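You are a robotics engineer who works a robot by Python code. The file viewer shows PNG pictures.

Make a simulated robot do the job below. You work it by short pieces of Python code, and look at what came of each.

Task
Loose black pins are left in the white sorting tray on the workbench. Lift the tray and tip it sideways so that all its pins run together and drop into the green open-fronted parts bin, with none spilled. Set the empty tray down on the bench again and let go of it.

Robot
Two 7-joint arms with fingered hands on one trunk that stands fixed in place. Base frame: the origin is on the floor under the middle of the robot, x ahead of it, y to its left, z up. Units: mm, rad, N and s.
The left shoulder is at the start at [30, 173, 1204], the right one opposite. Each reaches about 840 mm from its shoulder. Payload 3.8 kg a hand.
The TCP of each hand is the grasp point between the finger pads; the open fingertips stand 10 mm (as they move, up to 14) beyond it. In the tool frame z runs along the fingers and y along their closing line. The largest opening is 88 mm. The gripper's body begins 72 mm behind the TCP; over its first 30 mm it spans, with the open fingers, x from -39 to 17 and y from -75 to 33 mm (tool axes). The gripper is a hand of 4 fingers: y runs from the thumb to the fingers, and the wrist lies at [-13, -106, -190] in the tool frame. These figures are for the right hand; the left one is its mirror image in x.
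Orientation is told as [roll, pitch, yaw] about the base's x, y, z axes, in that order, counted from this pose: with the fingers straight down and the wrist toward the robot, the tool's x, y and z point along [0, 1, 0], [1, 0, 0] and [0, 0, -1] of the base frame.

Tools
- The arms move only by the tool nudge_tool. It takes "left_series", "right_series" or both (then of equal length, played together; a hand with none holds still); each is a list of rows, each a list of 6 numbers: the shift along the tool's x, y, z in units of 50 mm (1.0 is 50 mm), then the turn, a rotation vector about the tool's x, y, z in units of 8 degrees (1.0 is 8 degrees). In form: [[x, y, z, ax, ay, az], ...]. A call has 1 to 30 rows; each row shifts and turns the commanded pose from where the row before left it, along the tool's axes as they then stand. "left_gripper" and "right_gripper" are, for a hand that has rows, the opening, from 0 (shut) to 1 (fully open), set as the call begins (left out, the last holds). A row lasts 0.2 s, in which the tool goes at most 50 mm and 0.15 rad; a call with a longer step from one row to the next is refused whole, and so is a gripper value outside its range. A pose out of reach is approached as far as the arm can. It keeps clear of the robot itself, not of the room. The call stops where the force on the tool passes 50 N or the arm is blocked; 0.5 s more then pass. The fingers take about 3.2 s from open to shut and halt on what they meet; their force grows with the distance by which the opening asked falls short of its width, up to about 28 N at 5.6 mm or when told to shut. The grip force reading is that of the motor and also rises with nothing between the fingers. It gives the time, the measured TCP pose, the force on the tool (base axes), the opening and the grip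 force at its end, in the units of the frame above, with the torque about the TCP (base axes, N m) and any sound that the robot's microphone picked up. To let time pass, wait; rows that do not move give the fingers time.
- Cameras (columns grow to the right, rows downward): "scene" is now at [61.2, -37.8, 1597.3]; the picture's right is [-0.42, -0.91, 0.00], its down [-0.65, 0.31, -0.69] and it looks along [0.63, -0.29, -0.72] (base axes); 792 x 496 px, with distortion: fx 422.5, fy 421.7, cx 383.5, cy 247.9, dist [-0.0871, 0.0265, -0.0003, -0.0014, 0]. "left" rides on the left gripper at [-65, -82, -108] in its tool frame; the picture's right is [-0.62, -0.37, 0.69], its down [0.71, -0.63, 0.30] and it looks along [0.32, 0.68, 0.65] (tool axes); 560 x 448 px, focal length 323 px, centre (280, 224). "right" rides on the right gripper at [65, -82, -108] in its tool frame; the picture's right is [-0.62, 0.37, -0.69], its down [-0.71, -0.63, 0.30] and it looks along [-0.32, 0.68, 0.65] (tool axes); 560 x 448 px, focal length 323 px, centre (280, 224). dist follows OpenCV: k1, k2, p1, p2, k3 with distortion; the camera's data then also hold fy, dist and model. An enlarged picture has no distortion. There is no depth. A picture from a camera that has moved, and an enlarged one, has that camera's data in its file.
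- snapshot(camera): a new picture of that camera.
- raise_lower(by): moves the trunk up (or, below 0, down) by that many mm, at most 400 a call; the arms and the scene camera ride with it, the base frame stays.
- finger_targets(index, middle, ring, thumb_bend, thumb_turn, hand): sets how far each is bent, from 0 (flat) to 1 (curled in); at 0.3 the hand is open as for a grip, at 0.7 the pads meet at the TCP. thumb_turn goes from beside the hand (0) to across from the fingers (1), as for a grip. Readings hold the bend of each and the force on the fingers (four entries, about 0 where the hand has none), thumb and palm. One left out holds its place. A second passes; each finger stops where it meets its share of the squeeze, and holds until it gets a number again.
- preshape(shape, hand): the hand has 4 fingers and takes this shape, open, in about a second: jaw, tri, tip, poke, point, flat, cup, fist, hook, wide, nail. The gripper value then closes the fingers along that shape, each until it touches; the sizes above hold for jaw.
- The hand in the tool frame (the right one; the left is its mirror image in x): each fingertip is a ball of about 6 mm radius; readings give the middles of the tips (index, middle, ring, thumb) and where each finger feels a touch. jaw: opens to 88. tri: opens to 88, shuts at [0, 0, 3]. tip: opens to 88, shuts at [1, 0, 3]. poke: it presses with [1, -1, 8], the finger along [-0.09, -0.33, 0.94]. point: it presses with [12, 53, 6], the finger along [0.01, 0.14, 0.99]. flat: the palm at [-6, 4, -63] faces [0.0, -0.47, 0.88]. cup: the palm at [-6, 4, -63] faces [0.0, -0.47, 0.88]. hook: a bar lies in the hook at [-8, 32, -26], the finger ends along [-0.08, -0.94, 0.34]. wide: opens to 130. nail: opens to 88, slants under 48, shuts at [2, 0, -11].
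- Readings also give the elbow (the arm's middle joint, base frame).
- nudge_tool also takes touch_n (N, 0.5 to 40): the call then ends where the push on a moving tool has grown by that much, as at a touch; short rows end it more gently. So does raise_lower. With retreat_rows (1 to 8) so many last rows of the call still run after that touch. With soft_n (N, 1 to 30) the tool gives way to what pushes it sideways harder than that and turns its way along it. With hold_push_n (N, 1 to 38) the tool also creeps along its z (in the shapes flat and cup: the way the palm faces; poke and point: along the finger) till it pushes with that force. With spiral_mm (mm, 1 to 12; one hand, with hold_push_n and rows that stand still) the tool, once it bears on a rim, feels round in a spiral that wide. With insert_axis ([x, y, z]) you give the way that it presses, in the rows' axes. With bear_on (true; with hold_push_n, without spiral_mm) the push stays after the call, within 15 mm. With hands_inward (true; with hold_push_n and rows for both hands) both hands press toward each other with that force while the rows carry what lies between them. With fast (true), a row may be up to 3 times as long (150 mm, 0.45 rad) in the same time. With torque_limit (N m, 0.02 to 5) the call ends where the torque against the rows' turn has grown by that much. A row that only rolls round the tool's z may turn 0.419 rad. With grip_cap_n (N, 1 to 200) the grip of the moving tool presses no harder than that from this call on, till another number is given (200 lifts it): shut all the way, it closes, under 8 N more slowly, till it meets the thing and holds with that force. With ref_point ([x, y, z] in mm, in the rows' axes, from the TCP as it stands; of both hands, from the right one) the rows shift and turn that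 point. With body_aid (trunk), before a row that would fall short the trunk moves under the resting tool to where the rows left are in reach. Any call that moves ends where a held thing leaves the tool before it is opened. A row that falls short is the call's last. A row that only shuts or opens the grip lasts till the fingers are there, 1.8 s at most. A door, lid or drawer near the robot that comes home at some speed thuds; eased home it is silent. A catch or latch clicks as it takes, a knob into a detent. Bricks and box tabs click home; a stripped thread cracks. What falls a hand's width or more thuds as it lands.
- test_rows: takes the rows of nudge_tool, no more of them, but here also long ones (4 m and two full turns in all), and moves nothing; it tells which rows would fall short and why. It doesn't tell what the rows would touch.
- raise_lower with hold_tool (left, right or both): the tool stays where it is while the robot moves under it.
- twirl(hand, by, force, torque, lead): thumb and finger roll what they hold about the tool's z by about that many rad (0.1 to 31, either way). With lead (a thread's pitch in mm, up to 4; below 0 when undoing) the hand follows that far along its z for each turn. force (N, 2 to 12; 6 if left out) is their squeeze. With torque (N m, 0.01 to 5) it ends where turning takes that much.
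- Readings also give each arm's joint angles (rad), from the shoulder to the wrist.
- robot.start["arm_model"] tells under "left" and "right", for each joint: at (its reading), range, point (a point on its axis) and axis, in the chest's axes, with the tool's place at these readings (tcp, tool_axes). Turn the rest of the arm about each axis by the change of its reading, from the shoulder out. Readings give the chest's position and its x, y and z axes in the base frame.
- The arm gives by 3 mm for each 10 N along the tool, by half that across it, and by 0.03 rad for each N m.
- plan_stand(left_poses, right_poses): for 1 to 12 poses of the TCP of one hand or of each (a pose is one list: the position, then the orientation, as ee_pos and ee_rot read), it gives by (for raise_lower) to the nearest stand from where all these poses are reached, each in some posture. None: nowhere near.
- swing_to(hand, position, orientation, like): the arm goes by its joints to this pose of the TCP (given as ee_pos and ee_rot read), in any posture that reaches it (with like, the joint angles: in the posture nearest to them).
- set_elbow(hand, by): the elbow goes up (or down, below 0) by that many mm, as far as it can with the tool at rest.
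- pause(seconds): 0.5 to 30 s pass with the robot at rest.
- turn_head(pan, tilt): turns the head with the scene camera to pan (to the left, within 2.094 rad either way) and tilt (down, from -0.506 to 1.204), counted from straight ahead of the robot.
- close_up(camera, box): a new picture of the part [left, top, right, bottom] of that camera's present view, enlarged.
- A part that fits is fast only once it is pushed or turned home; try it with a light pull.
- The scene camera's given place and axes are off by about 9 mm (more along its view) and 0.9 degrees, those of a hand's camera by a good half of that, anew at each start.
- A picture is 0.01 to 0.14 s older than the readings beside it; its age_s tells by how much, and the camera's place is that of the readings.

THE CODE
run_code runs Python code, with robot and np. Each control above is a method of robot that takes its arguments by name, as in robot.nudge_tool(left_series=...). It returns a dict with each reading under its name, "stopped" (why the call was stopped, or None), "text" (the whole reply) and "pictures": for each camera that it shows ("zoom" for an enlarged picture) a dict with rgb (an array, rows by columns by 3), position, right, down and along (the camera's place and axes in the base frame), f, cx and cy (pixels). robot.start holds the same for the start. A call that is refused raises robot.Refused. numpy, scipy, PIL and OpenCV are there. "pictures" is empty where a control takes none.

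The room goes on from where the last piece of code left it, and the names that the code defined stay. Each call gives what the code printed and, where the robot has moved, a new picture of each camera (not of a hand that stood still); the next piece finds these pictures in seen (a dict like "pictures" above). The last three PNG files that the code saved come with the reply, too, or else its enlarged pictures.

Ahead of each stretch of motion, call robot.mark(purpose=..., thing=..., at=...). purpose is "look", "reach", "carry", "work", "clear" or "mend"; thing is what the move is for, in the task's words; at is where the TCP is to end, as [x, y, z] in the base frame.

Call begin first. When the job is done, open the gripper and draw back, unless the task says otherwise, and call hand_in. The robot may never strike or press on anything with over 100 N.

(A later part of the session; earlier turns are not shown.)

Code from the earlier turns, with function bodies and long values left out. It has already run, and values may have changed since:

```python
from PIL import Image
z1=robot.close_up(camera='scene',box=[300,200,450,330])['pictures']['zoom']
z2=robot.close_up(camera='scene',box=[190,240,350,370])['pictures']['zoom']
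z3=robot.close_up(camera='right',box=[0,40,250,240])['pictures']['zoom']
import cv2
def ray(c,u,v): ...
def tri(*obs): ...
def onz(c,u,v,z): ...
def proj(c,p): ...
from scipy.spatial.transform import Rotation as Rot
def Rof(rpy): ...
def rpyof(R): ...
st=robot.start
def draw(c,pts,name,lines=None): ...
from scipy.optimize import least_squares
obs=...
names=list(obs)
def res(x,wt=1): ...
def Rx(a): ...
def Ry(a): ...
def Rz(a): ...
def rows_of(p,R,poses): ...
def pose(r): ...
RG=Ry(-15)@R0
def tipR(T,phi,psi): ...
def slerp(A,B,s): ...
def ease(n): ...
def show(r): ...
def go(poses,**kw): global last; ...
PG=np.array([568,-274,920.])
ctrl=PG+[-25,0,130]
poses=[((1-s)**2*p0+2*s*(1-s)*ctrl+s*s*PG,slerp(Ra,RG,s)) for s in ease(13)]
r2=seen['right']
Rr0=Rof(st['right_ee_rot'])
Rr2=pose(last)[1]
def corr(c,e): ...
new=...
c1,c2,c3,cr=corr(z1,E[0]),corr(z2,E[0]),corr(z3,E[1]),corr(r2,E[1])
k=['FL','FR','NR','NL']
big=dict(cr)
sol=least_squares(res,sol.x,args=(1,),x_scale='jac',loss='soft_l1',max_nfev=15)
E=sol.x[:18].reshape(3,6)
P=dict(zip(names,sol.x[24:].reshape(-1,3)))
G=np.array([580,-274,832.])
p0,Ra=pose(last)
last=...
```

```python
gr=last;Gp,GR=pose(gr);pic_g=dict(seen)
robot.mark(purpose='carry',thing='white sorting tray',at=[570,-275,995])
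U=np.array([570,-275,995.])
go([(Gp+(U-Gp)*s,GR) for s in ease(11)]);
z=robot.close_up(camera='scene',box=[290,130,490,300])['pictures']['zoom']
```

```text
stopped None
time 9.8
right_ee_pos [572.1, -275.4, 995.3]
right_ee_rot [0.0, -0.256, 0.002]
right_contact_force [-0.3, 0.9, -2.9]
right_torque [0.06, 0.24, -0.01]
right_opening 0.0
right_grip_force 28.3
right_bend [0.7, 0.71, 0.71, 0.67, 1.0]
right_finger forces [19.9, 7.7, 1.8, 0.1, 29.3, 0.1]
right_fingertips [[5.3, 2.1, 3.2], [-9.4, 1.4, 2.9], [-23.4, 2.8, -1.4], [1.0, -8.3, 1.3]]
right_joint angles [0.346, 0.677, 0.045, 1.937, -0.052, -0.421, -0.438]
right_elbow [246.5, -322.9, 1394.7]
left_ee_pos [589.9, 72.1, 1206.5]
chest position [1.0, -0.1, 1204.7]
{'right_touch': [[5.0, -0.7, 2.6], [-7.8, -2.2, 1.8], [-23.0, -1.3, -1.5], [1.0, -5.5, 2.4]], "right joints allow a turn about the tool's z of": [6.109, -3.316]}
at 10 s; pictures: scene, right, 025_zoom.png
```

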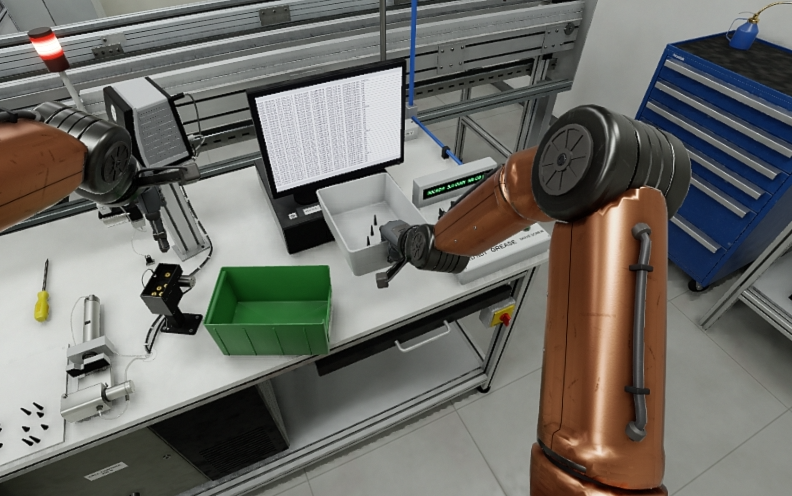

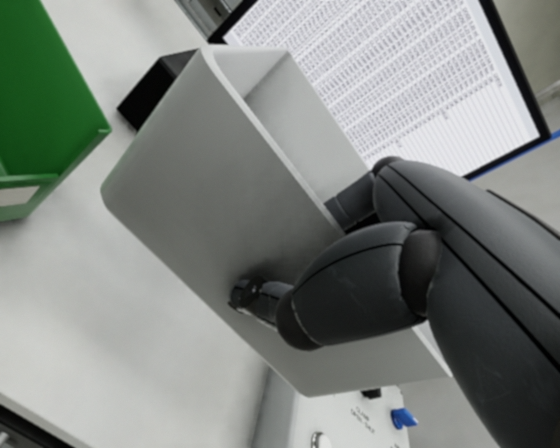

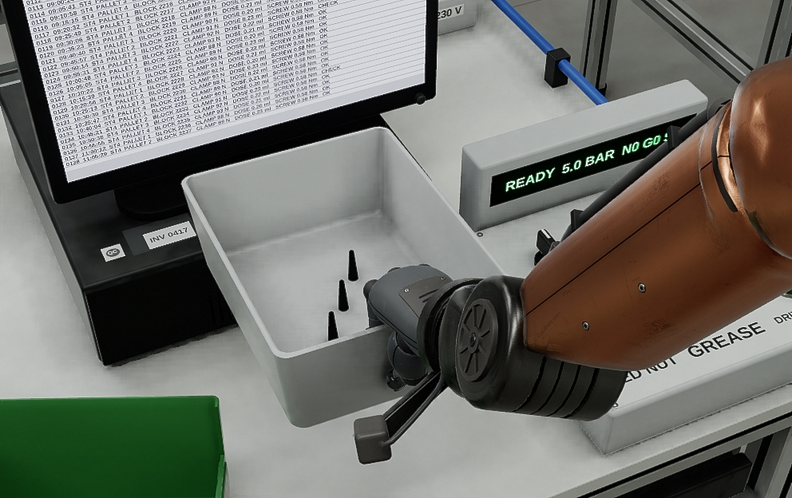

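```python
# tray frame: origin = middle of near rim, x far, y left, z up
TM={'NL':[2,82.5,0],'NR':[2,-82.5,0],'FL':[221,82.5,0],'FR':[221,-82.5,0],'NLb':[10,74,-74],'NRb':[10,-74,-74],'FLb':[213,74,-74],'FRb':[213,-74,-74]}
TM={k:np.array(v,float) for k,v in TM.items()}
T0=np.array([573.7,-278.3,879.])
def cam(c,i,r=None):
    c=dict(c)
    if i==1: c['Rrel']=pose(r or last)[1]@Rr0.T
    return corr(c,E[i])
def fit_tray(ob,r,guess):
    p,R=pose(r);t0,Q0=guess
    def f(x):
        t=t0+x[:3];Q=Q0@Rot.from_rotvec(x[3:]).as_matrix()
        o=[(proj(c,p+R@(t+Q@TM[n]))-[u,v])/c['f']/s for c,n,u,v,s in ob]
        o.append((-Q.T@t-pinch)/3)
        return np.concatenate(o)
    s=least_squares(f,np.zeros(6),x_scale=[1,1,1,.01,.01,.01]);x=s.x
    t=t0+x[:3];Q=Q0@Rot.from_rotvec(x[3:]).as_matrix()
    g=(R@Q).T@[0,0,-1]
    print('cost %.1f'%s.cost,'turn in hand',np.degrees(Rot.from_matrix(H0[1].T@Q).as_rotvec()),'pinch',-Q.T@t,'tilt %.1f az %.1f'%(np.degrees(np.arccos(-g[2])),np.degrees(np.arctan2(g[1],g[0]))),'lip',p+R@(t+Q@TM['FL']))
    return t,Q
H0=(GR.T@(T0-Gp),GR.T);pinch=Gp-T0;print(pinch)
cg=cam(pic_g['right'],1,gr)
Hg=fit_tray([(cg,'NL',195,49,.008),(cg,'FL',297,29,.005),(cg,'NR',451,379,.008),(cg,'NLb',103,200,.012),(cg,'NRb',303,388,.012)],gr,H0)
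ch=cam(seen['right'],1);cz=cam(z,0)
H=fit_tray([(ch,'NL',199,48,.008),(ch,'FL',289,50,.005),(ch,'NR',452,377,.008),(ch,'NLb',101,196,.012),(ch,'NRb',303,396,.012),(cz,'FL',183,179,.002),(cz,'FR',384,126,.002),(cz,'NL',280,357,.002)],last,H0)
edges=[('NL','FL'),('FL','FR'),('FR','NR'),('NR','NL'),('NLb','FLb'),('FLb','FRb'),('FRb','NRb'),('NRb','NLb'),('NL','NLb'),('FL','FLb'),('FR','FRb'),('NR','NRb')]
TP=np.concatenate([np.linspace(TM[a],TM[b],25) for a,b in edges])
B=[P['bFF'],P['bBF'],P['bBN'],np.array([522,-114,927.])];binc=np.mean(B,0);print('bin centre',binc)
BP=np.concatenate([np.linspace(B[i],B[(i+1)%4],50) for i in range(4)])
LH=np.array([[540,73,1205],[640,66,1204],[507,7,1313],[545,60,1260],[484,85,1396]])
def clear(q,Q,H):
    o=q+Q@H[0];M=Q@H[1];W=o+TP@M.T
    def dbox(X):
        L=(X-o)@M;return np.linalg.norm(np.maximum(np.maximum([0,-85,-76]-L,L-[223,85,0]),0),axis=1).min()
    w=q+Q@[-13,-106,-190];c=q+Q@[65,-82,-108]
    g=M.T@[0,0,-1]
    return 'tcp %s lip %s T %.0f az %.0f | bin %.0f lefthand %.0f wrist-left %.0f minz %.0f maxx %.0f camz %.0f'%(q,o+M@TM['FL'],np.degrees(np.arccos(-g[2])),np.degrees(np.arctan2(g[1],g[0])),dbox(BP),dbox(LH),np.linalg.norm(LH-w,axis=1).min(),W[:,2].min(),W[:,0].max(),c[2])
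def hand_for(L,M,H):
    Q=M@H[1].T;return L-M@TM['FL']-Q@H[0],Q
p0,Ra=pose(last);M0=Ra@H[1];L0=p0+Ra@H[0]+M0@TM['FL']
M1=tipR(68,55,50);L1=np.array([645,-45,980.])
poses=[]
for s in ease(20):
    L=L0+(L1-L0)*s+np.array([0,0,1])*(18*np.sin(np.pi*s))
    poses.append(hand_for(L,slerp(M0,M1,s),H))
for q,Q in poses[1::2]: print(clear(q,Q,H))
rest=[hand_for(np.array([648,-48,zz]),tipR(T,55,ps),H) for T,ps,zz in ((90,63,955),(105,72,945),(120,80,940),(135,88,940),(150,95,950))]
for q,Q in rest: print(clear(q,Q,H))
rw=rows_of(p0,Ra,poses+rest);print(np.linalg.norm(np.array(rw)[:20,3:],axis=1).max())
print(robot.test_rows(right_series=rw)['text'])
```

```text
[  5.    3.2 -47.3]
cost 5.2 turn in hand [ 0.7 -0.3  0.1] pinch [  9.2   2.7 -46.9] tilt 0.8 az -113.4 lip [ 790.2 -195.7  880.7]
cost 4.4 turn in hand [ 0.2  3.7 -1.9] pinch [  9.5   3.7 -45.2] tilt 4.1 az -2.1 lip [ 789.  -204.2 1025.3]
bin centre [636.6 -37.  926.9]
tcp [ 570.  -276.8  998.6] lip [ 785.4 -200.3 1025.6] T 5 az 19 | bin 41 lefthand 310 wrist-left 346 minz 953 maxx 785 camz 1081
tcp [ 564.5 -280.  1008.9] lip [ 775.2 -189.  1026.3] T 8 az 51 | bin 43 lefthand 306 wrist-left 340 minz 955 maxx 783 camz 1087
tcp [ 557.8 -282.7 1026.6] lip [ 759.3 -171.4 1026.8] T 15 az 63 | bin 45 lefthand 298 wrist-left 328 minz 958 maxx 782 camz 1098
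tcp [ 552.3 -281.3 1050. ] lip [ 739.2 -149.2 1025.6] T 25 az 66 | bin 46 lefthand 284 wrist-left 309 minz 963 maxx 781 camz 1114
tcp [ 549.3 -272.5 1075.4] lip [ 717.  -124.6 1020.7] T 35 az 66 | bin 44 lefthand 268 wrist-left 283 minz 967 maxx 779 camz 1132
tcp [ 548.7 -255.4 1098.2] lip [ 694.7 -100.  1011.6] T 46 az 63 | bin 39 lefthand 255 wrist-left 251 minz 968 maxx 774 camz 1149
tcp [ 549.2 -232.6 1115.6] lip [ 674.7  -77.8 1000.2] T 55 az 60 | bin 29 lefthand 238 wrist-left 219 minz 967 maxx 767 camz 1162
tcp [ 549.8 -209.4 1127.1] lip [658.7 -60.2 989.6] T 62 az 58 | bin 25 lefthand 213 wrist-left 191 minz 965 maxx 760 camz 1171
tcp [ 550.1 -192.2 1133.4] lip [648.5 -48.9 982.5] T 66 az 56 | bin 27 lefthand 193 wrist-left 173 minz 964 maxx 757 camz 1176
tcp [ 550.1 -185.9 1135.4] lip [645. -45. 980.] T 68 az 55 | bin 29 lefthand 185 wrist-left 167 minz 963 maxx 756 camz 1178
tcp [ 556.1 -148.  1140.9] lip [648. -48. 955.] T 90 az 55 | bin 25 lefthand 122 wrist-left 165 minz 955 maxx 756 camz 1157
tcp [ 543.  -121.5 1136.2] lip [648. -48. 945.] T 105 az 55 | bin 31 lefthand 97 wrist-left 208 minz 945 maxx 737 camz 1132
tcp [ 519.4 -100.5 1123.5] lip [648. -48. 940.] T 120 az 55 | bin 39 lefthand 92 wrist-left 271 minz 940 maxx 705 camz 1099
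tcp [ 491.5  -90.4 1103.4] lip [648. -48. 940.] T 135 az 55 | bin 48 lefthand 96 wrist-left 332 minz 940 maxx 682 camz 1061
tcp [ 464.1  -89.7 1082.1] lip [648. -48. 950.] T 150 az 55 | bin 59 lefthand 101 wrist-left 389 minz 950 maxx 671 camz 1025
0.814672572578015
every row is in reach
right fingertips at the last pose, as now bent (base frame): [[469.0, -92.0, 1081.0], [465.0, -80.0, 1086.0], [458.0, -67.0, 1088.0], [460.0, -93.0, 1087.0]]
at 10 s; pictures: scene
```

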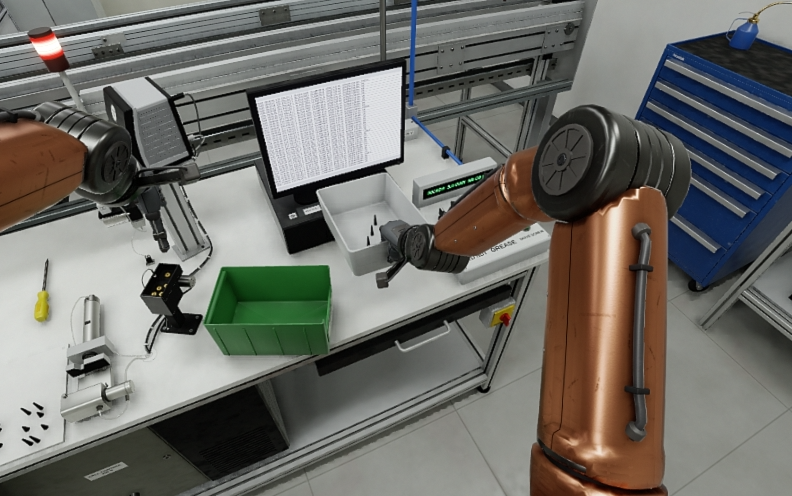

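```python
M1=tipR(68,56,56);L1=np.array([645,-45,992.])
poses=[]
for s in ease(22):
    L=L0+(L1-L0)*s+np.array([0,0,1])*(22*np.sin(np.pi*s))
    poses.append(hand_for(L,slerp(M0,M1,s),H))
Hlift=H;up=last
robot.mark(purpose='carry',thing='white sorting tray',at=[float(x) for x in poses[-1][0].round()])
go(poses);print(poses[-1][0],np.degrees(rpyof(poses[-1][1])))
z=robot.close_up(camera='scene',box=[190,150,450,370])['pictures']['zoom']
```

```text
stopped None
time 15.3
right_ee_pos [564.2, -194.6, 1144.9]
right_ee_rot [-0.963, 0.406, 0.966]
right_contact_force [-0.5, 0.0, -2.2]
right_torque [-0.17, 0.17, -0.05]
right_opening 0.0
right_grip_force 28.3
right_bend [0.71, 0.71, 0.7, 0.67, 1.0]
right_finger forces [14.1, 8.6, 6.2, 0.1, 27.6, 0.0]
right_fingertips [[5.9, 1.8, 3.1], [-7.2, 2.7, 4.6], [-22.5, 4.8, 0.4], [1.0, -8.3, 1.3]]
right_joint angles [-0.869, 0.609, -0.941, 2.007, -0.049, -0.094, -1.353]
right_elbow [179.7, -132.8, 1488.9]
left_ee_pos [589.8, 72.3, 1206.6]
chest position [0.9, -0.0, 1204.7]
{'right_touch': [[5.2, -0.5, 2.2], [-7.4, 1.1, 2.2], [-23.6, 1.6, -1.4], [1.3, -5.3, 2.9]], "right joints allow a turn about the tool's z of": [3.665, -1.745]}
[ 564.7 -196.8 1145.3] [-55.   23.4  55.6]
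at 15 s; pictures: scene, right, 030_zoom.png
```

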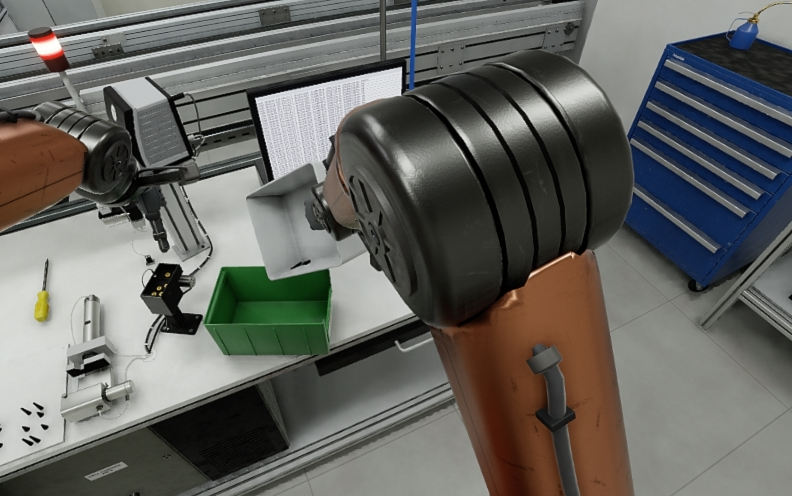

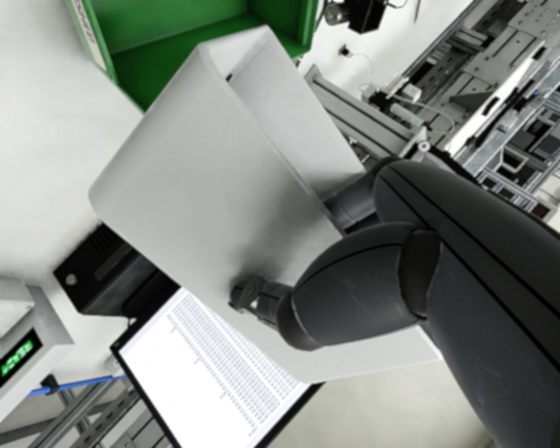

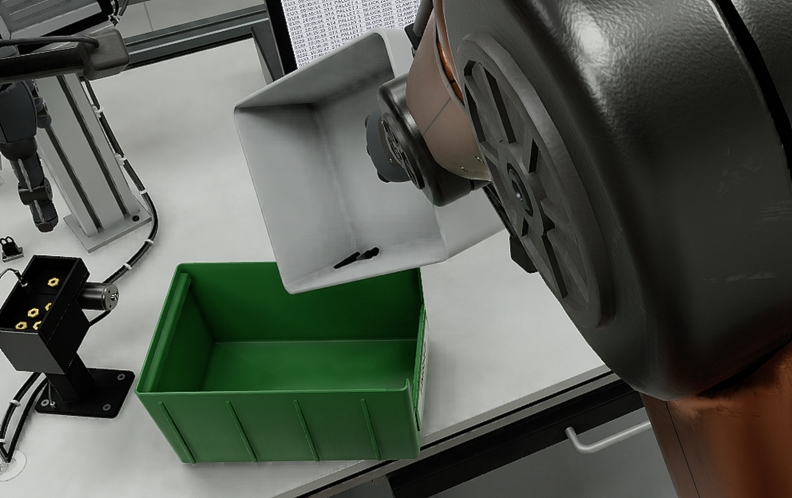

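```python
ch=cam(seen['right'],1);cz=cam(z,0)
H=fit_tray([(ch,'NL',196,44,.008),(ch,'FL',268,25,.005),(ch,'NR',443,360,.008),(ch,'NLb',89,198,.012),(ch,'NRb',303,383,.012),(cz,'FL',290,293,.002),(cz,'FR',234,108,.002),(cz,'NL',447,259,.003),(cz,'NR',380,29,.003)],last,H)
zz=robot.close_up(camera='scene',box=[262,235,342,290])['pictures']['zoom']
l2=robot.snapshot(camera='left')['pictures']['left']
def tray_lines(r,H):
    p,R=pose(r);return [(p+R@(H[0]+H[1]@TM[a]),p+R@(H[0]+H[1]@TM[b])) for a,b in edges]
bl=[(B[i],B[(i+1)%4]) for i in range(4)]
draw(cam(l2,2),[],'a.png',tray_lines(last,H)+bl);draw(ch,[],'b.png',tray_lines(last,H)+bl);Image.fromarray(zz['rgb']).save('c.png')
print(clear(*pose(last),H))
M=pose(last)[1]@H[1];print('pour heading',np.degrees(np.arctan2(M[1,2],M[0,2])))
```

```text
cost 5.0 turn in hand [1.5 4.9 4.6] pinch [ 10.9   2.6 -47.3] tilt 68.0 az 49.1 lip [623.4 -47.2 979. ]
tcp [ 564.2 -194.6 1144.9] lip [623.4 -47.2 979. ] T 68 az 49 | bin 38 lefthand 177 wrist-left 185 minz 962 maxx 754 camz 1185
pour heading 110.20574201660638
at 15 s; pictures: a.png, b.png, c.png
```

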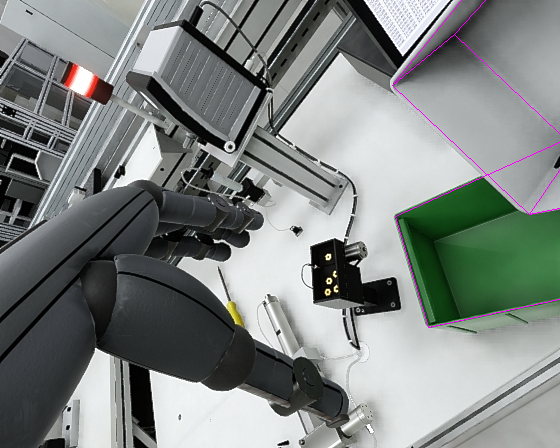

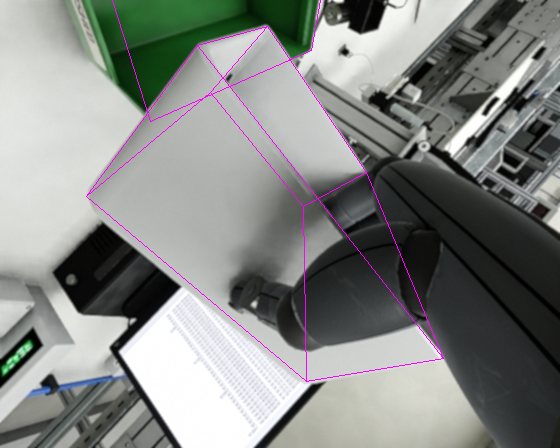

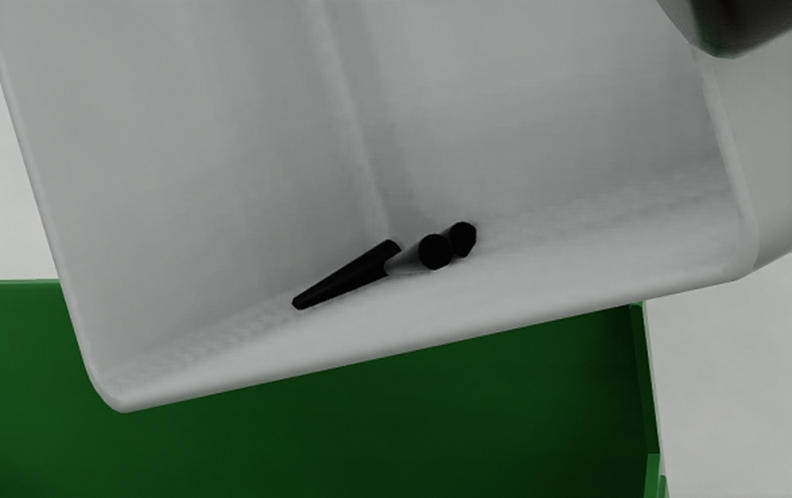

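```python
def tip_path(M1,L1,n,bump=0):
    p0,Ra=pose(last);M0=Ra@H[1];L0=p0+Ra@H[0]+M0@TM['FL']
    return [hand_for(L0+(np.array(L1)-L0)*s+np.array([0,0,bump*np.sin(np.pi*s)]),slerp(M0,M1,s),H) for s in ease(n)]
poses=tip_path(tipR(101,53,72),[653,-48,950],12,3)
for q,Q in poses[1::2]: print(clear(q,Q,H))
t=robot.test_rows(right_series=rows_of(*pose(last),poses+[hand_for(np.array([653,-48,940]),tipR(T,55,ps),H) for T,ps in ((120,78),(140,88))]))['text'];print(t)
if t.startswith('every row'):
    robot.mark(purpose='work',thing='white sorting tray',at=[float(x) for x in poses[-1][0].round()])
    go(poses)
    z=robot.close_up(camera='scene',box=[190,200,400,370])['pictures']['zoom']
    l2=robot.close_up(camera='left',box=[360,140,560,340])['pictures']['zoom']
    draw(cam(z,0),[],'a.png',tray_lines(last,H)[:4]);draw(cam(l2,2),[],'b.png',tray_lines(last,H)[:4])
```

```text
tcp [ 564.9 -190.3 1146.9] lip [625.4 -47.2 977.7] T 70 az 50 | bin 37 lefthand 171 wrist-left 181 minz 964 maxx 755 camz 1183
tcp [ 566.  -178.  1151.4] lip [630.8 -47.4 973.9] T 76 az 51 | bin 32 lefthand 153 wrist-left 174 minz 967 maxx 757 camz 1178
tcp [ 565.9 -160.6 1154. ] lip [638.2 -47.6 967.5] T 84 az 52 | bin 31 lefthand 130 wrist-left 171 minz 968 maxx 758 camz 1168
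tcp [ 564.  -142.7 1152. ] lip [645.6 -47.8 959.4] T 93 az 53 | bin 33 lefthand 109 wrist-left 178 minz 959 maxx 756 camz 1154
tcp [ 561.7 -129.7 1147.8] lip [651.  -47.9 952.6] T 99 az 53 | bin 32 lefthand 98 wrist-left 189 minz 953 maxx 754 camz 1142
tcp [ 560.7 -125.  1145.8] lip [653. -48. 950.] T 101 az 53 | bin 31 lefthand 95 wrist-left 194 minz 950 maxx 752 camz 1137
every row is in reach
right fingertips at the last pose, as now bent (base frame): [[492.0, -87.0, 1094.0], [490.0, -75.0, 1101.0], [485.0, -61.0, 1106.0], [484.0, -88.0, 1101.0]]
stopped None
time 18.0
right_ee_pos [560.5, -126.2, 1146.2]
right_ee_rot [-1.588, 0.606, 0.908]
right_contact_force [-0.7, 0.1, -2.3]
right_torque [-0.1, 0.16, -0.01]
right_opening 0.0
right_grip_force 28.2
right_bend [0.7, 0.71, 0.71, 0.67, 1.0]
right_finger forces [12.5, 10.7, 5.8, 0.1, 27.4, 0.1]
right_fingertips [[5.8, 1.3, 3.2], [-8.6, 2.0, 3.8], [-23.4, 3.8, 0.2], [2.0, -9.7, 1.9]]
right_joint angles [-1.203, 1.093, -1.161, 2.203, 0.15, -0.641, -1.499]
right_elbow [168.8, 26.5, 1423.3]
left_ee_pos [589.9, 72.1, 1206.5]
chest position [1.0, -0.1, 1204.4]
{'right_touch': [[4.8, -1.3, 3.7], [-9.2, -1.4, 2.6], [-24.6, 0.9, -0.2], [1.8, -6.1, 1.7]], "right joints allow a turn about the tool's z of": [5.934, -3.84], 'heard': 'thud'}
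at 18 s; pictures: scene, right, a.png, b.png
```

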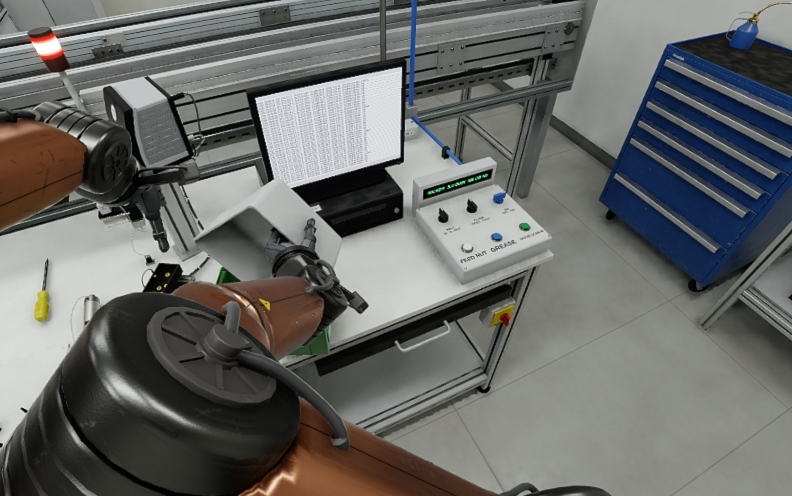

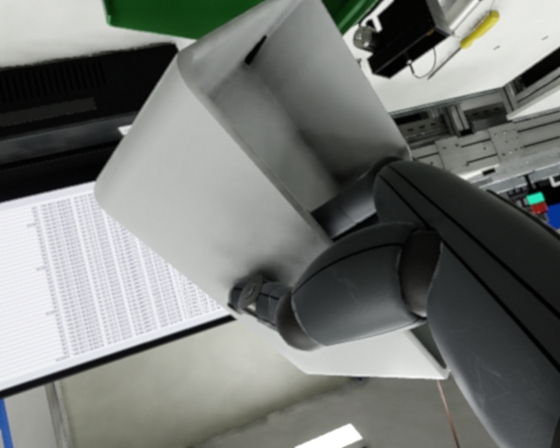

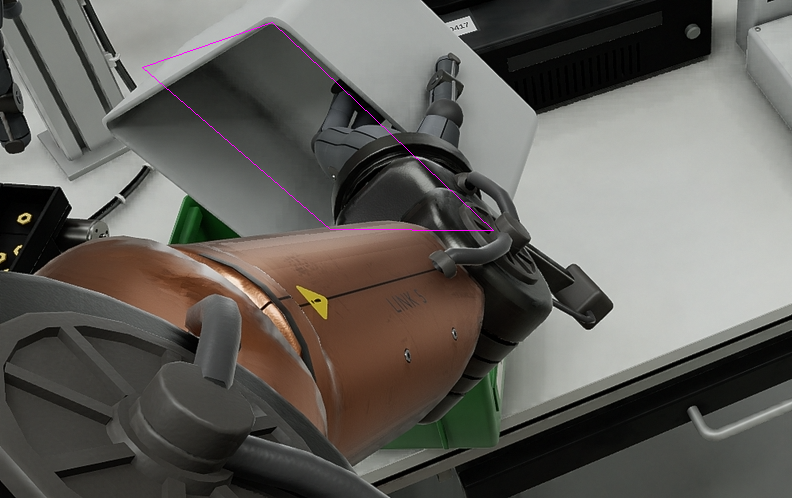

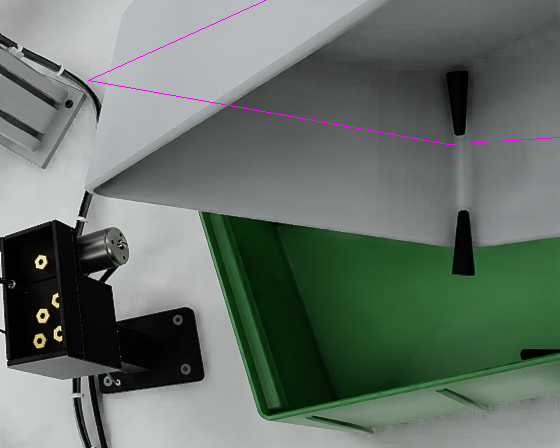

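```python
ch=cam(seen['right'],1);cz=cam(z,0);cl=cam(l2,2)
H=fit_tray([(ch,'NL',177,56,.012),(ch,'NR',448,379,.012),(ch,'NLb',94,192,.015),(ch,'NRb',305,374,.015),(cz,'FR',103,121,.002),(cz,'NR',270,18,.003),(cl,'FL',468,246,.003),(cl,'FR',89,192,.003)],last,H)
print(clear(*pose(last),H))
bu=(B[1]-B[0]+B[2]-B[3]);bu/=np.linalg.norm(bu);bn=np.array([bu[1],-bu[0],0])
def inbin(p): return np.array([(p-binc)@bu,(p-binc)@bn,p[2]-binc[2]])
p,R=pose(last);print('lip in bin',inbin(p+R@(H[0]+H[1]@TM['FL'])),[inbin(b) for b in B])
M=R@H[1];print('pour heading',np.degrees(np.arctan2(M[1,2],M[0,2])))
l3=robot.close_up(camera='left',box=[440,160,560,320])['pictures']['zoom']
l4=robot.snapshot(camera='left')['pictures']['left']
draw(cam(l4,2),[],'a.png',tray_lines(last,H)[:4]+bl);Image.fromarray(l3['rgb']).save('b.png')
```

```text
cost 6.5 turn in hand [ 1.2 -7.3  5.3] pinch [  9.8   3.  -49. ] tilt 94.0 az 50.6 lip [615.  -21.4 947.7]
tcp [ 560.5 -126.2 1146.2] lip [615.  -21.4 947.7] T 94 az 51 | bin 36 lefthand 87 wrist-left 194 minz 948 maxx 727 camz 1138
lip in bin [  5.5 -26.   20.8] [array([-115.3,   73.4,   -0. ]), array([115.9,  72.5,   0. ]), array([116.2, -72.5,  -0.1]), array([-116.9,  -73.4,    0.1])]
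pour heading 135.24234411353262
at 19 s; pictures: a.png, b.png
```

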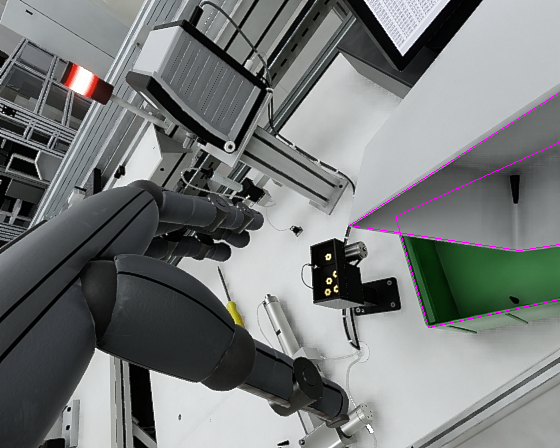

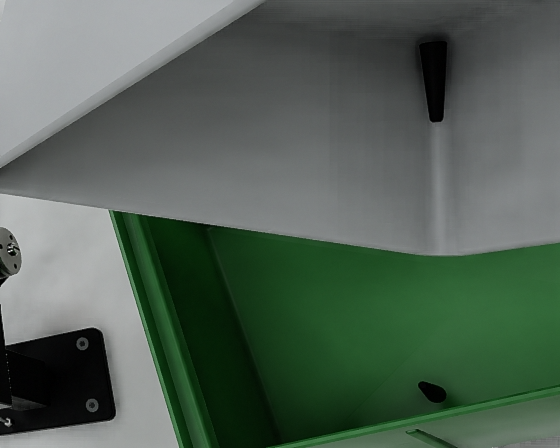

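```python
l5=robot.close_up(camera='left',box=[360,140,560,340])['pictures']['zoom']
z5b=robot.close_up(camera='scene',box=[190,160,400,330])['pictures']['zoom']
r5=robot.snapshot(camera='right')['pictures']['right']
draw(cam(l5,2),[],'a.png',tray_lines(last,H)[:4]);draw(cam(z5b,0),[],'b.png',tray_lines(last,H)[:4]);draw(cam(r5,1),[],'c.png',tray_lines(last,H)[:4])
Lt=binc+bn*38-bu*5+[0,0,19]
for ps in (78,84):
    poses=tip_path(tipR(118,55,ps),Lt,12,3)
    for q,Q in poses[1::2]: print(clear(q,Q,H))
    print(robot.test_rows(right_series=rows_of(*pose(last),poses+[hand_for(Lt,tipR(135,57,ps+5),H)]))['text'])
```

```text
tcp [ 559.4 -125.2 1147.1] lip [618.6 -23.8 948.2] T 96 az 51 | bin 35 lefthand 86 wrist-left 197 minz 948 maxx 727 camz 1136
tcp [ 556.5 -122.5 1148.5] lip [628.6 -30.3 949.4] T 100 az 52 | bin 35 lefthand 86 wrist-left 207 minz 949 maxx 729 camz 1129
tcp [ 552.6 -118.7 1147.3] lip [642.1 -39.2 949.8] T 106 az 53 | bin 39 lefthand 87 wrist-left 224 minz 950 maxx 730 camz 1116
tcp [ 549.  -115.  1142.1] lip [655.7 -48.1 948.5] T 112 az 54 | bin 37 lefthand 92 wrist-left 243 minz 948 maxx 731 camz 1099
tcp [ 546.7 -112.5 1136. ] lip [665.6 -54.7 946.7] T 116 az 55 | bin 33 lefthand 95 wrist-left 250 minz 947 maxx 732 camz 1085
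tcp [ 545.9 -111.6 1133.4] lip [669.2 -57.  945.9] T 118 az 55 | bin 31 lefthand 96 wrist-left 252 minz 946 maxx 732 camz 1080
every row is in reach
right fingertips at the last pose, as now bent (base frame): [[515.0, -104.0, 1107.0], [513.0, -92.0, 1116.0], [510.0, -79.0, 1121.0], [506.0, -105.0, 1113.0]]
tcp [ 560.  -125.9 1146.9] lip [618.6 -23.8 948.2] T 96 az 51 | bin 35 lefthand 87 wrist-left 198 minz 948 maxx 727 camz 1135
tcp [ 558.5 -125.  1148. ] lip [628.6 -30.3 949.4] T 100 az 52 | bin 35 lefthand 86 wrist-left 211 minz 949 maxx 728 camz 1128
tcp [ 556.3 -124.2 1146.7] lip [642.1 -39.2 949.8] T 106 az 53 | bin 38 lefthand 89 wrist-left 229 minz 950 maxx 728 camz 1115
tcp [ 554.2 -123.9 1141.6] lip [655.7 -48.1 948.5] T 112 az 54 | bin 37 lefthand 95 wrist-left 251 minz 948 maxx 727 camz 1098
tcp [ 552.7 -124.1 1135.8] lip [665.6 -54.7 946.7] T 116 az 55 | bin 32 lefthand 99 wrist-left 266 minz 947 maxx 726 camz 1085
tcp [ 552.3 -124.2 1133.4] lip [669.2 -57.  945.9] T 118 az 55 | bin 30 lefthand 101 wrist-left 270 minz 946 maxx 726 camz 1080
every row is in reach
right fingertips at the last pose, as now bent (base frame): [[521.0, -120.0, 1107.0], [518.0, -108.0, 1116.0], [513.0, -96.0, 1121.0], [512.0, -122.0, 1113.0]]
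at 19 s; pictures: scene, a.png, b.png, c.png
```

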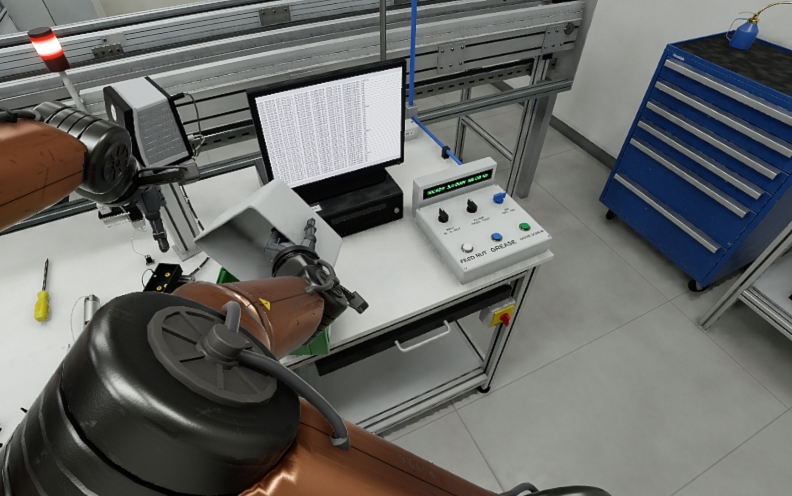

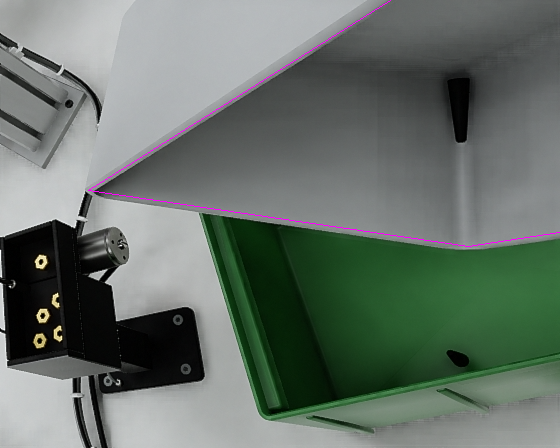

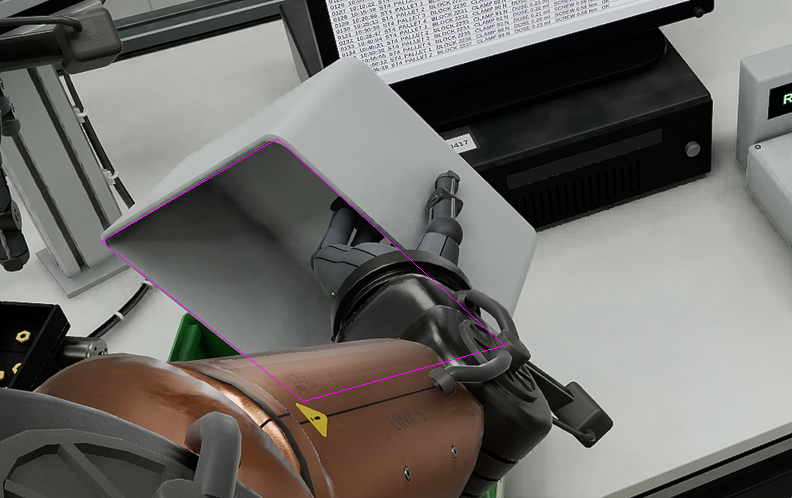

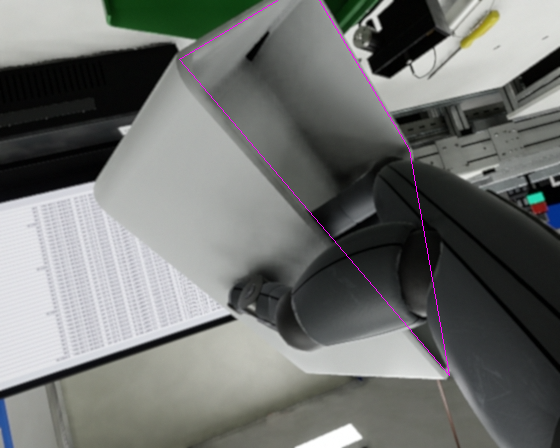

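```python
p0,Ra=pose(last);M0=Ra@H[1];L0=p0+Ra@H[0]+M0@TM['FL'];M1=tipR(118,55,83)
poses=[hand_for(L0+(Lt-L0)*(1-(1-s)**1.7),slerp(M0,M1,s),H) for s in ease(13)]
poses+=[poses[-1]]*4
robot.mark(purpose='work',thing='white sorting tray',at=[float(x) for x in poses[-1][0].round()])
go(poses)
z=robot.close_up(camera='scene',box=[190,180,400,370])['pictures']['zoom']
l2=robot.close_up(camera='left',box=[360,140,560,340])['pictures']['zoom']
l4=robot.snapshot(camera='left')['pictures']['left']
draw(cam(z,0),[],'a.png',tray_lines(last,H)[:4]);draw(cam(l2,2),[],'b.png',tray_lines(last,H)[:4]);draw(l4,[],'c.png')
```

```text
stopped None
time 22.6
right_ee_pos [549.6, -120.8, 1132.8]
right_ee_rot [-2.084, 0.527, 0.704]
right_contact_force [-0.3, 0.4, -2.9]
right_torque [-0.14, 0.19, -0.01]
right_opening 0.0
right_grip_force 28.1
right_bend [0.7, 0.71, 0.71, 0.67, 1.0]
right_finger forces [13.6, 11.5, 4.4, 0.0, 28.0, 0.0]
right_fingertips [[3.8, 1.5, 3.0], [-9.4, 1.9, 3.4], [-23.2, 3.1, -0.8], [2.0, -9.7, 1.9]]
right_joint angles [-1.18, 1.506, -1.117, 2.241, 0.517, -1.115, -1.539]
right_elbow [181.5, 94.9, 1305.1]
left_ee_pos [589.9, 72.3, 1206.5]
chest position [1.0, 0.1, 1204.4]
{'left_mean force': [0.12, 0.01, -0.2], 'right_mean force': [-0.41, -0.21, -2.36], 'right_touch': [[4.3, -2.2, 4.6], [-8.2, -1.2, 3.6], [-22.8, -1.2, -1.9], [0.5, -6.5, 2.3]], "right joints allow a turn about the tool's z of": [5.411, 0.0], 'heard': 'thud'}
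at 23 s; pictures: scene, right, a.png, b.png, c.png
```

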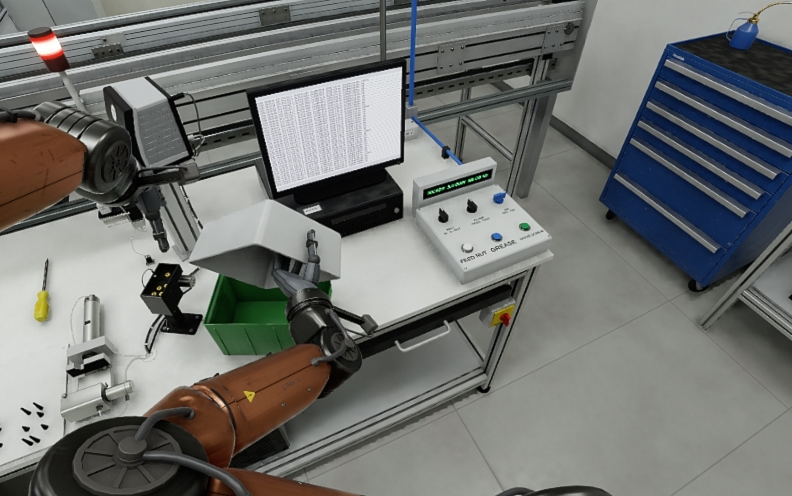

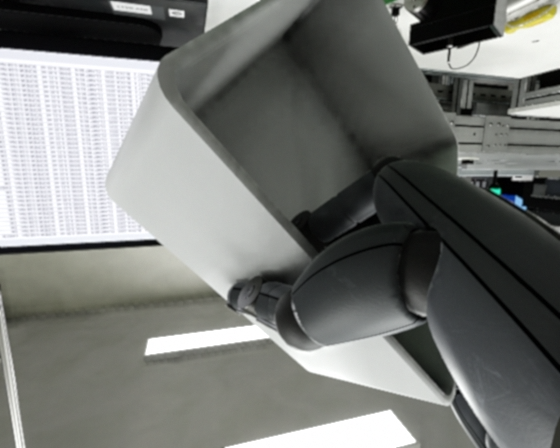

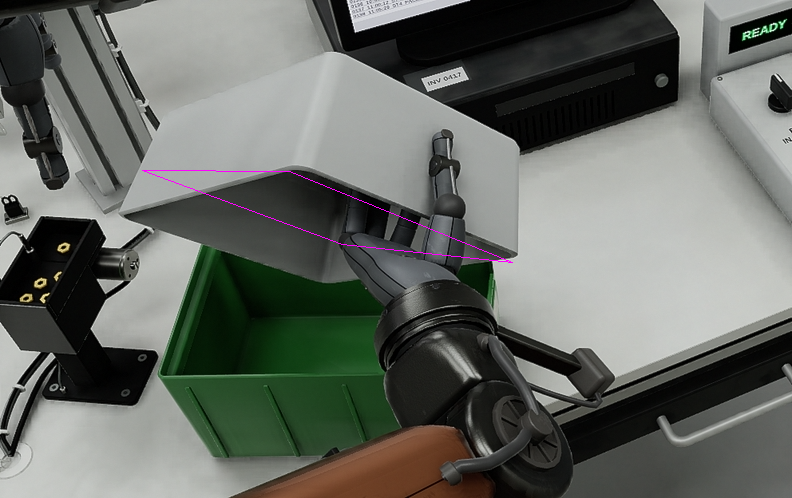

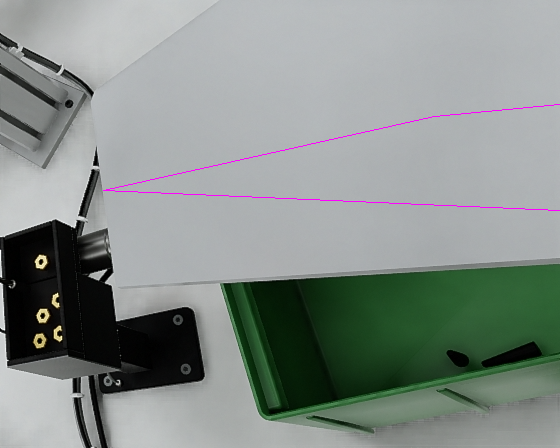

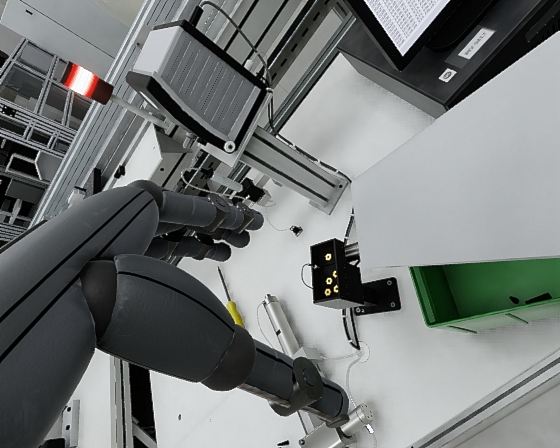

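```python
ch=cam(seen['right'],1);cz=cam(z,0);cl=cam(l2,2)
Hp=H
H=fit_tray([(ch,'NL',159,72,.015),(ch,'NR',452,404,.015),(ch,'NLb',106,187,.015),(ch,'NRb',307,372,.015),(cz,'FR',120,214,.002),(cz,'NR',293,166,.003),(cz,'FL',330,283,.003),(cl,'FR',114,289,.003)],last,H)
p,R=pose(last);print('lip in bin',inbin(p+R@(H[0]+H[1]@TM['FL'])));print(clear(p,R,H))
def gam(c,n,g=0.6): Image.fromarray((255*(c['rgb']/255.)**g).astype('uint8')).save(n)
a=robot.close_up(camera='left',box=[490,270,560,326])['pictures']['zoom'];gam(a,'a.png')
b=robot.close_up(camera='right',box=[200,0,400,160])['pictures']['zoom'];gam(b,'b.png')
c=robot.close_up(camera='scene',box=[200,250,340,360])['pictures']['zoom'];gam(c,'c.png')
```

```text
cost 9.1 turn in hand [  1.  -17.4   3.3] pinch [  9.1   5.5 -48.3] tilt 112.6 az 52.8 lip [639.3 -32.9 939.4]
lip in bin [ 4.9  0.8 12.4]
tcp [ 549.6 -120.8 1132.8] lip [639.3 -32.9 939.4] T 113 az 53 | bin 36 lefthand 94 wrist-left 267 minz 939 maxx 702 camz 1079
at 23 s; pictures: a.png, b.png, c.png
```

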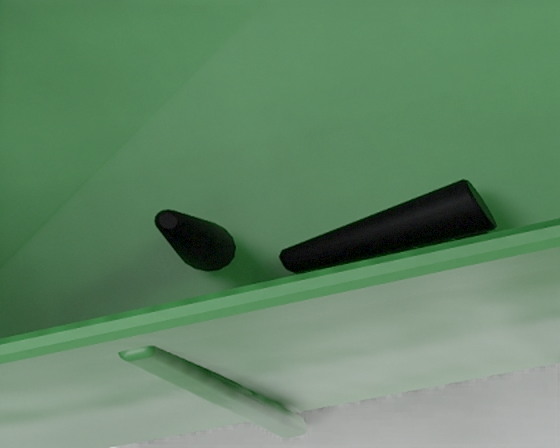

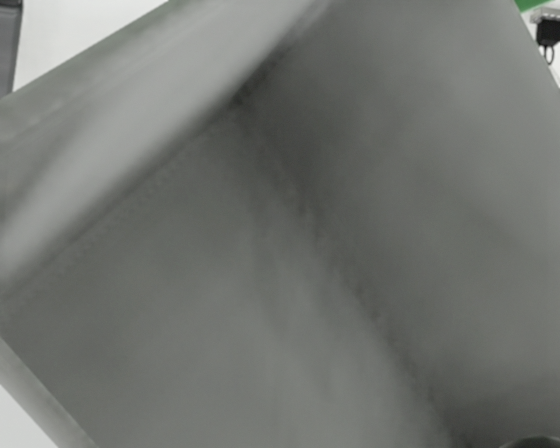

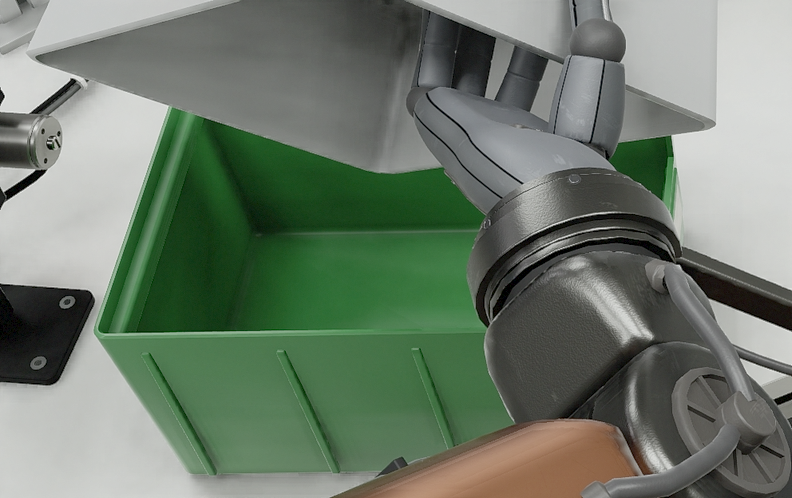

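```python
Hm=(Hlift[0],Hlift[1])
strip=[binc+bu*a+bn*(-62)+[0,0,-115] for a in np.linspace(-60,100,9)]
CR=np.array([-0.62,0.37,-0.69]);CD=np.array([-0.71,-0.63,0.30]);CA=np.array([-0.32,0.68,0.65])
def nvis(q,Q,Hh):
    c=dict(position=q+Q@[65,-82,-108],right=Q@CR,down=Q@CD,along=Q@CA,f=323,cx=280,cy=224,Rrel=Q@Rr0.T);c=corr(c,E[1])
    o=q+Q@Hh[0];M=Q@Hh[1];n=0;ci=inbin(c['position'])
    for s in strip:
        u=proj(c,s)
        if not(5<u[0]<370 and 5<u[1]<300): continue
        X=(np.linspace(c['position'],s,60)-o)@M
        if np.any(np.all((X>[-3,-88,-78])&(X<[226,88,3]),1)): continue
        si=inbin(s);k=(0-si[2])/(ci[2]-si[2]);x=si+k*(ci-si)
        if x[1]<-70 and x[0]>-116: continue
        n+=1
    return n,ci
pS,RS=pose(last);pE=np.array([575,-275,1000.]);out=[]
ang=lambda A,B_:np.degrees(np.linalg.norm(Rot.from_matrix(A.T@B_).as_rotvec()))
for T in (15,25,35,45,55):
  for ps in (25,35,45,55,65):
    Q=tipR(T,55,ps)@Hm[1].T
    for x in (560,575,590,605,620):
      for y in (-200,-230,-260,-290):
        for zz in (1050,1080,1110,1140):
            q=np.array([x,y,zz],float)
            W=q+Q@Hm[0]+np.array(list(TM.values()))@(Q@Hm[1]).T
            if W[:,2].min()<960 or W[:,0].max()>830: continue
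            n,ci=nvis(q,Q,Hm)
            if n>=9: out.append((np.linalg.norm(q-pS)+np.linalg.norm(q-pE)-np.linalg.norm(pS-pE)+3*(ang(RS,Q)+ang(Q,GR)-ang(RS,GR)),T,ps,q,ci))
out.sort(key=lambda t:t[0])
for o in out[:12]: print(o)
```

```text
(np.float64(91.19823305984673), 15, 45, array([ 560., -260., 1050.]), array([-304. ,  -81.7,  203.4]))
(np.float64(96.92703230350781), 25, 55, array([ 575., -230., 1080.]), array([-277.2,  -76.3,  232.2]))
(np.float64(98.72179240571961), 35, 55, array([ 575., -230., 1110.]), array([-267.5,  -85.7,  258.6]))
(np.float64(99.55560514463835), 45, 65, array([ 590., -200., 1110.]), array([-244.2,  -81.4,  252.8]))
(np.float64(102.06482165876795), 25, 55, array([ 590., -230., 1080.]), array([-271.1,  -62.6,  232.2]))
(np.float64(106.59126892609214), 15, 45, array([ 560., -260., 1080.]), array([-304. ,  -81.7,  233.4]))
(np.float64(107.05076522841253), 45, 65, array([ 575., -230., 1110.]), array([-277.7,  -82.9,  252.8]))
(np.float64(107.5901981969397), 15, 55, array([ 575., -230., 1050.]), array([-287.2,  -66.6,  203.4]))
(np.float64(112.73923767546052), 15, 55, array([ 590., -230., 1050.]), array([-281.2,  -52.9,  203.4]))
(np.float64(113.21822376656888), 25, 55, array([ 560., -260., 1080.]), array([-310.7,  -77.9,  232.2]))
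(np.float64(113.6359974635495), 25, 55, array([ 575., -260., 1080.]), array([-304.6,  -64.1,  232.2]))
(np.float64(113.81789206303247), 15, 55, array([ 590., -200., 1050.]), array([-253.7,  -65.1,  203.4]))
at 23 s; pictures: none, as the robot has not moved
```

```python
Qw=tipR(25,55,55)@Hm[1].T;qw=np.array([585,-235,1088.])
ctrl=np.array([565,-175,1175.])
poses=[((1-s)**2*pS+2*s*(1-s)*ctrl+s*s*qw,slerp(RS,Qw,s)) for s in ease(20)]
for q,Q in poses[1::2]: print(clear(q,Q,H));print('    ',clear(q,Q,Hm))
rw=rows_of(pS,RS,poses);print(np.linalg.norm(np.array(rw)[:,3:],axis=1).max())
print(robot.test_rows(right_series=rows_of(pS,RS,poses+[(pE,GR),(Gp,GR)]))['text'])
```

```text
tcp [ 550.4 -123.5 1134.8] lip [635.4 -29.3 942.2] T 110 az 54 | bin 38 lefthand 93 wrist-left 265 minz 942 maxx 703 camz 1084
     tcp [ 550.4 -123.5 1134.8] lip [708.4 -56.7 981.3] T 122 az 68 | bin 52 lefthand 83 wrist-left 265 minz 981 maxx 741 camz 1084
tcp [ 552.6 -131.2 1139.7] lip [624.7 -19.  951.5] T 104 az 56 | bin 43 lefthand 87 wrist-left 250 minz 952 maxx 703 camz 1096
     tcp [ 552.6 -131.2 1139.7] lip [699.9 -50.7 982.2] T 115 az 68 | bin 53 lefthand 81 wrist-left 250 minz 982 maxx 745 camz 1096
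tcp [ 556.1 -143.4 1144.7] lip [609.4  -4.1 968.8] T 93 az 60 | bin 52 lefthand 74 wrist-left 228 minz 969 maxx 705 camz 1114
     tcp [ 556.1 -143.4 1144.7] lip [686.7 -40.7 985.3] T 103 az 68 | bin 60 lefthand 87 wrist-left 228 minz 985 maxx 751 camz 1114
tcp [ 560.8 -158.9 1146.5] lip [593.4  11.5 994.6] T 80 az 64 | bin 66 lefthand 59 wrist-left 210 minz 993 maxx 709 camz 1135
     tcp [ 560.8 -158.9 1146.5] lip [671.  -28.1 992.4] T 90 az 67 | bin 62 lefthand 104 wrist-left 210 minz 992 maxx 757 camz 1135
tcp [ 566.1 -176.4 1142.7] lip [ 581.4   22.4 1027. ] T 65 az 68 | bin 87 lefthand 58 wrist-left 208 minz 1006 maxx 716 camz 1153
     tcp [ 566.1 -176.4 1142.7] lip [ 656.1  -16.2 1004. ] T 74 az 66 | bin 54 lefthand 129 wrist-left 208 minz 994 maxx 763 camz 1153
tcp [ 571.7 -194.2 1132.7] lip [ 576.7   24.8 1060.6] T 50 az 74 | bin 96 lefthand 76 wrist-left 226 minz 1021 maxx 724 camz 1166
     tcp [ 571.7 -194.2 1132.7] lip [ 645.2   -8.5 1018.3] T 59 az 65 | bin 55 lefthand 153 wrist-left 226 minz 990 maxx 767 camz 1166
tcp [ 577.  -210.5 1118.4] lip [ 579.3   18.3 1089.5] T 37 az 80 | bin 109 lefthand 93 wrist-left 257 minz 1036 maxx 733 camz 1170
     tcp [ 577.  -210.5 1118.4] lip [ 639.9   -6.6 1032.1] T 45 az 63 | bin 64 lefthand 167 wrist-left 257 minz 988 maxx 769 camz 1170
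tcp [ 581.2 -223.6 1103.4] lip [ 586.1    6.9 1109.7] T 27 az 89 | bin 115 lefthand 104 wrist-left 289 minz 1048 maxx 740 camz 1169
     tcp [ 581.2 -223.6 1103.4] lip [ 639.2   -9.3 1042.5] T 34 az 60 | bin 70 lefthand 172 wrist-left 289 minz 988 maxx 771 camz 1169
tcp [ 584.  -232.1 1092.2] lip [ 592.7   -3.4 1120.7] T 21 az 98 | bin 115 lefthand 109 wrist-left 313 minz 1044 maxx 746 camz 1165
     tcp [ 584.  -232.1 1092.2] lip [ 640.5  -13.2 1048.5] T 27 az 57 | bin 70 lefthand 173 wrist-left 313 minz 988 maxx 771 camz 1165
tcp [ 585. -235. 1088.] lip [ 595.3   -7.5 1124.1] T 19 az 103 | bin 115 lefthand 111 wrist-left 321 minz 1042 maxx 748 camz 1163
     tcp [ 585. -235. 1088.] lip [ 641.2  -15.  1050.4] T 25 az 55 | bin 70 lefthand 173 wrist-left 321 minz 988 maxx 772 camz 1163
0.9783323846021298
every row is in reach
right fingertips at the last pose, as now bent (base frame): [[582.0, -272.0, 830.0], [583.0, -285.0, 830.0], [583.0, -299.0, 834.0], [572.0, -275.0, 828.0]]
at 23 s; pictures: scene
```

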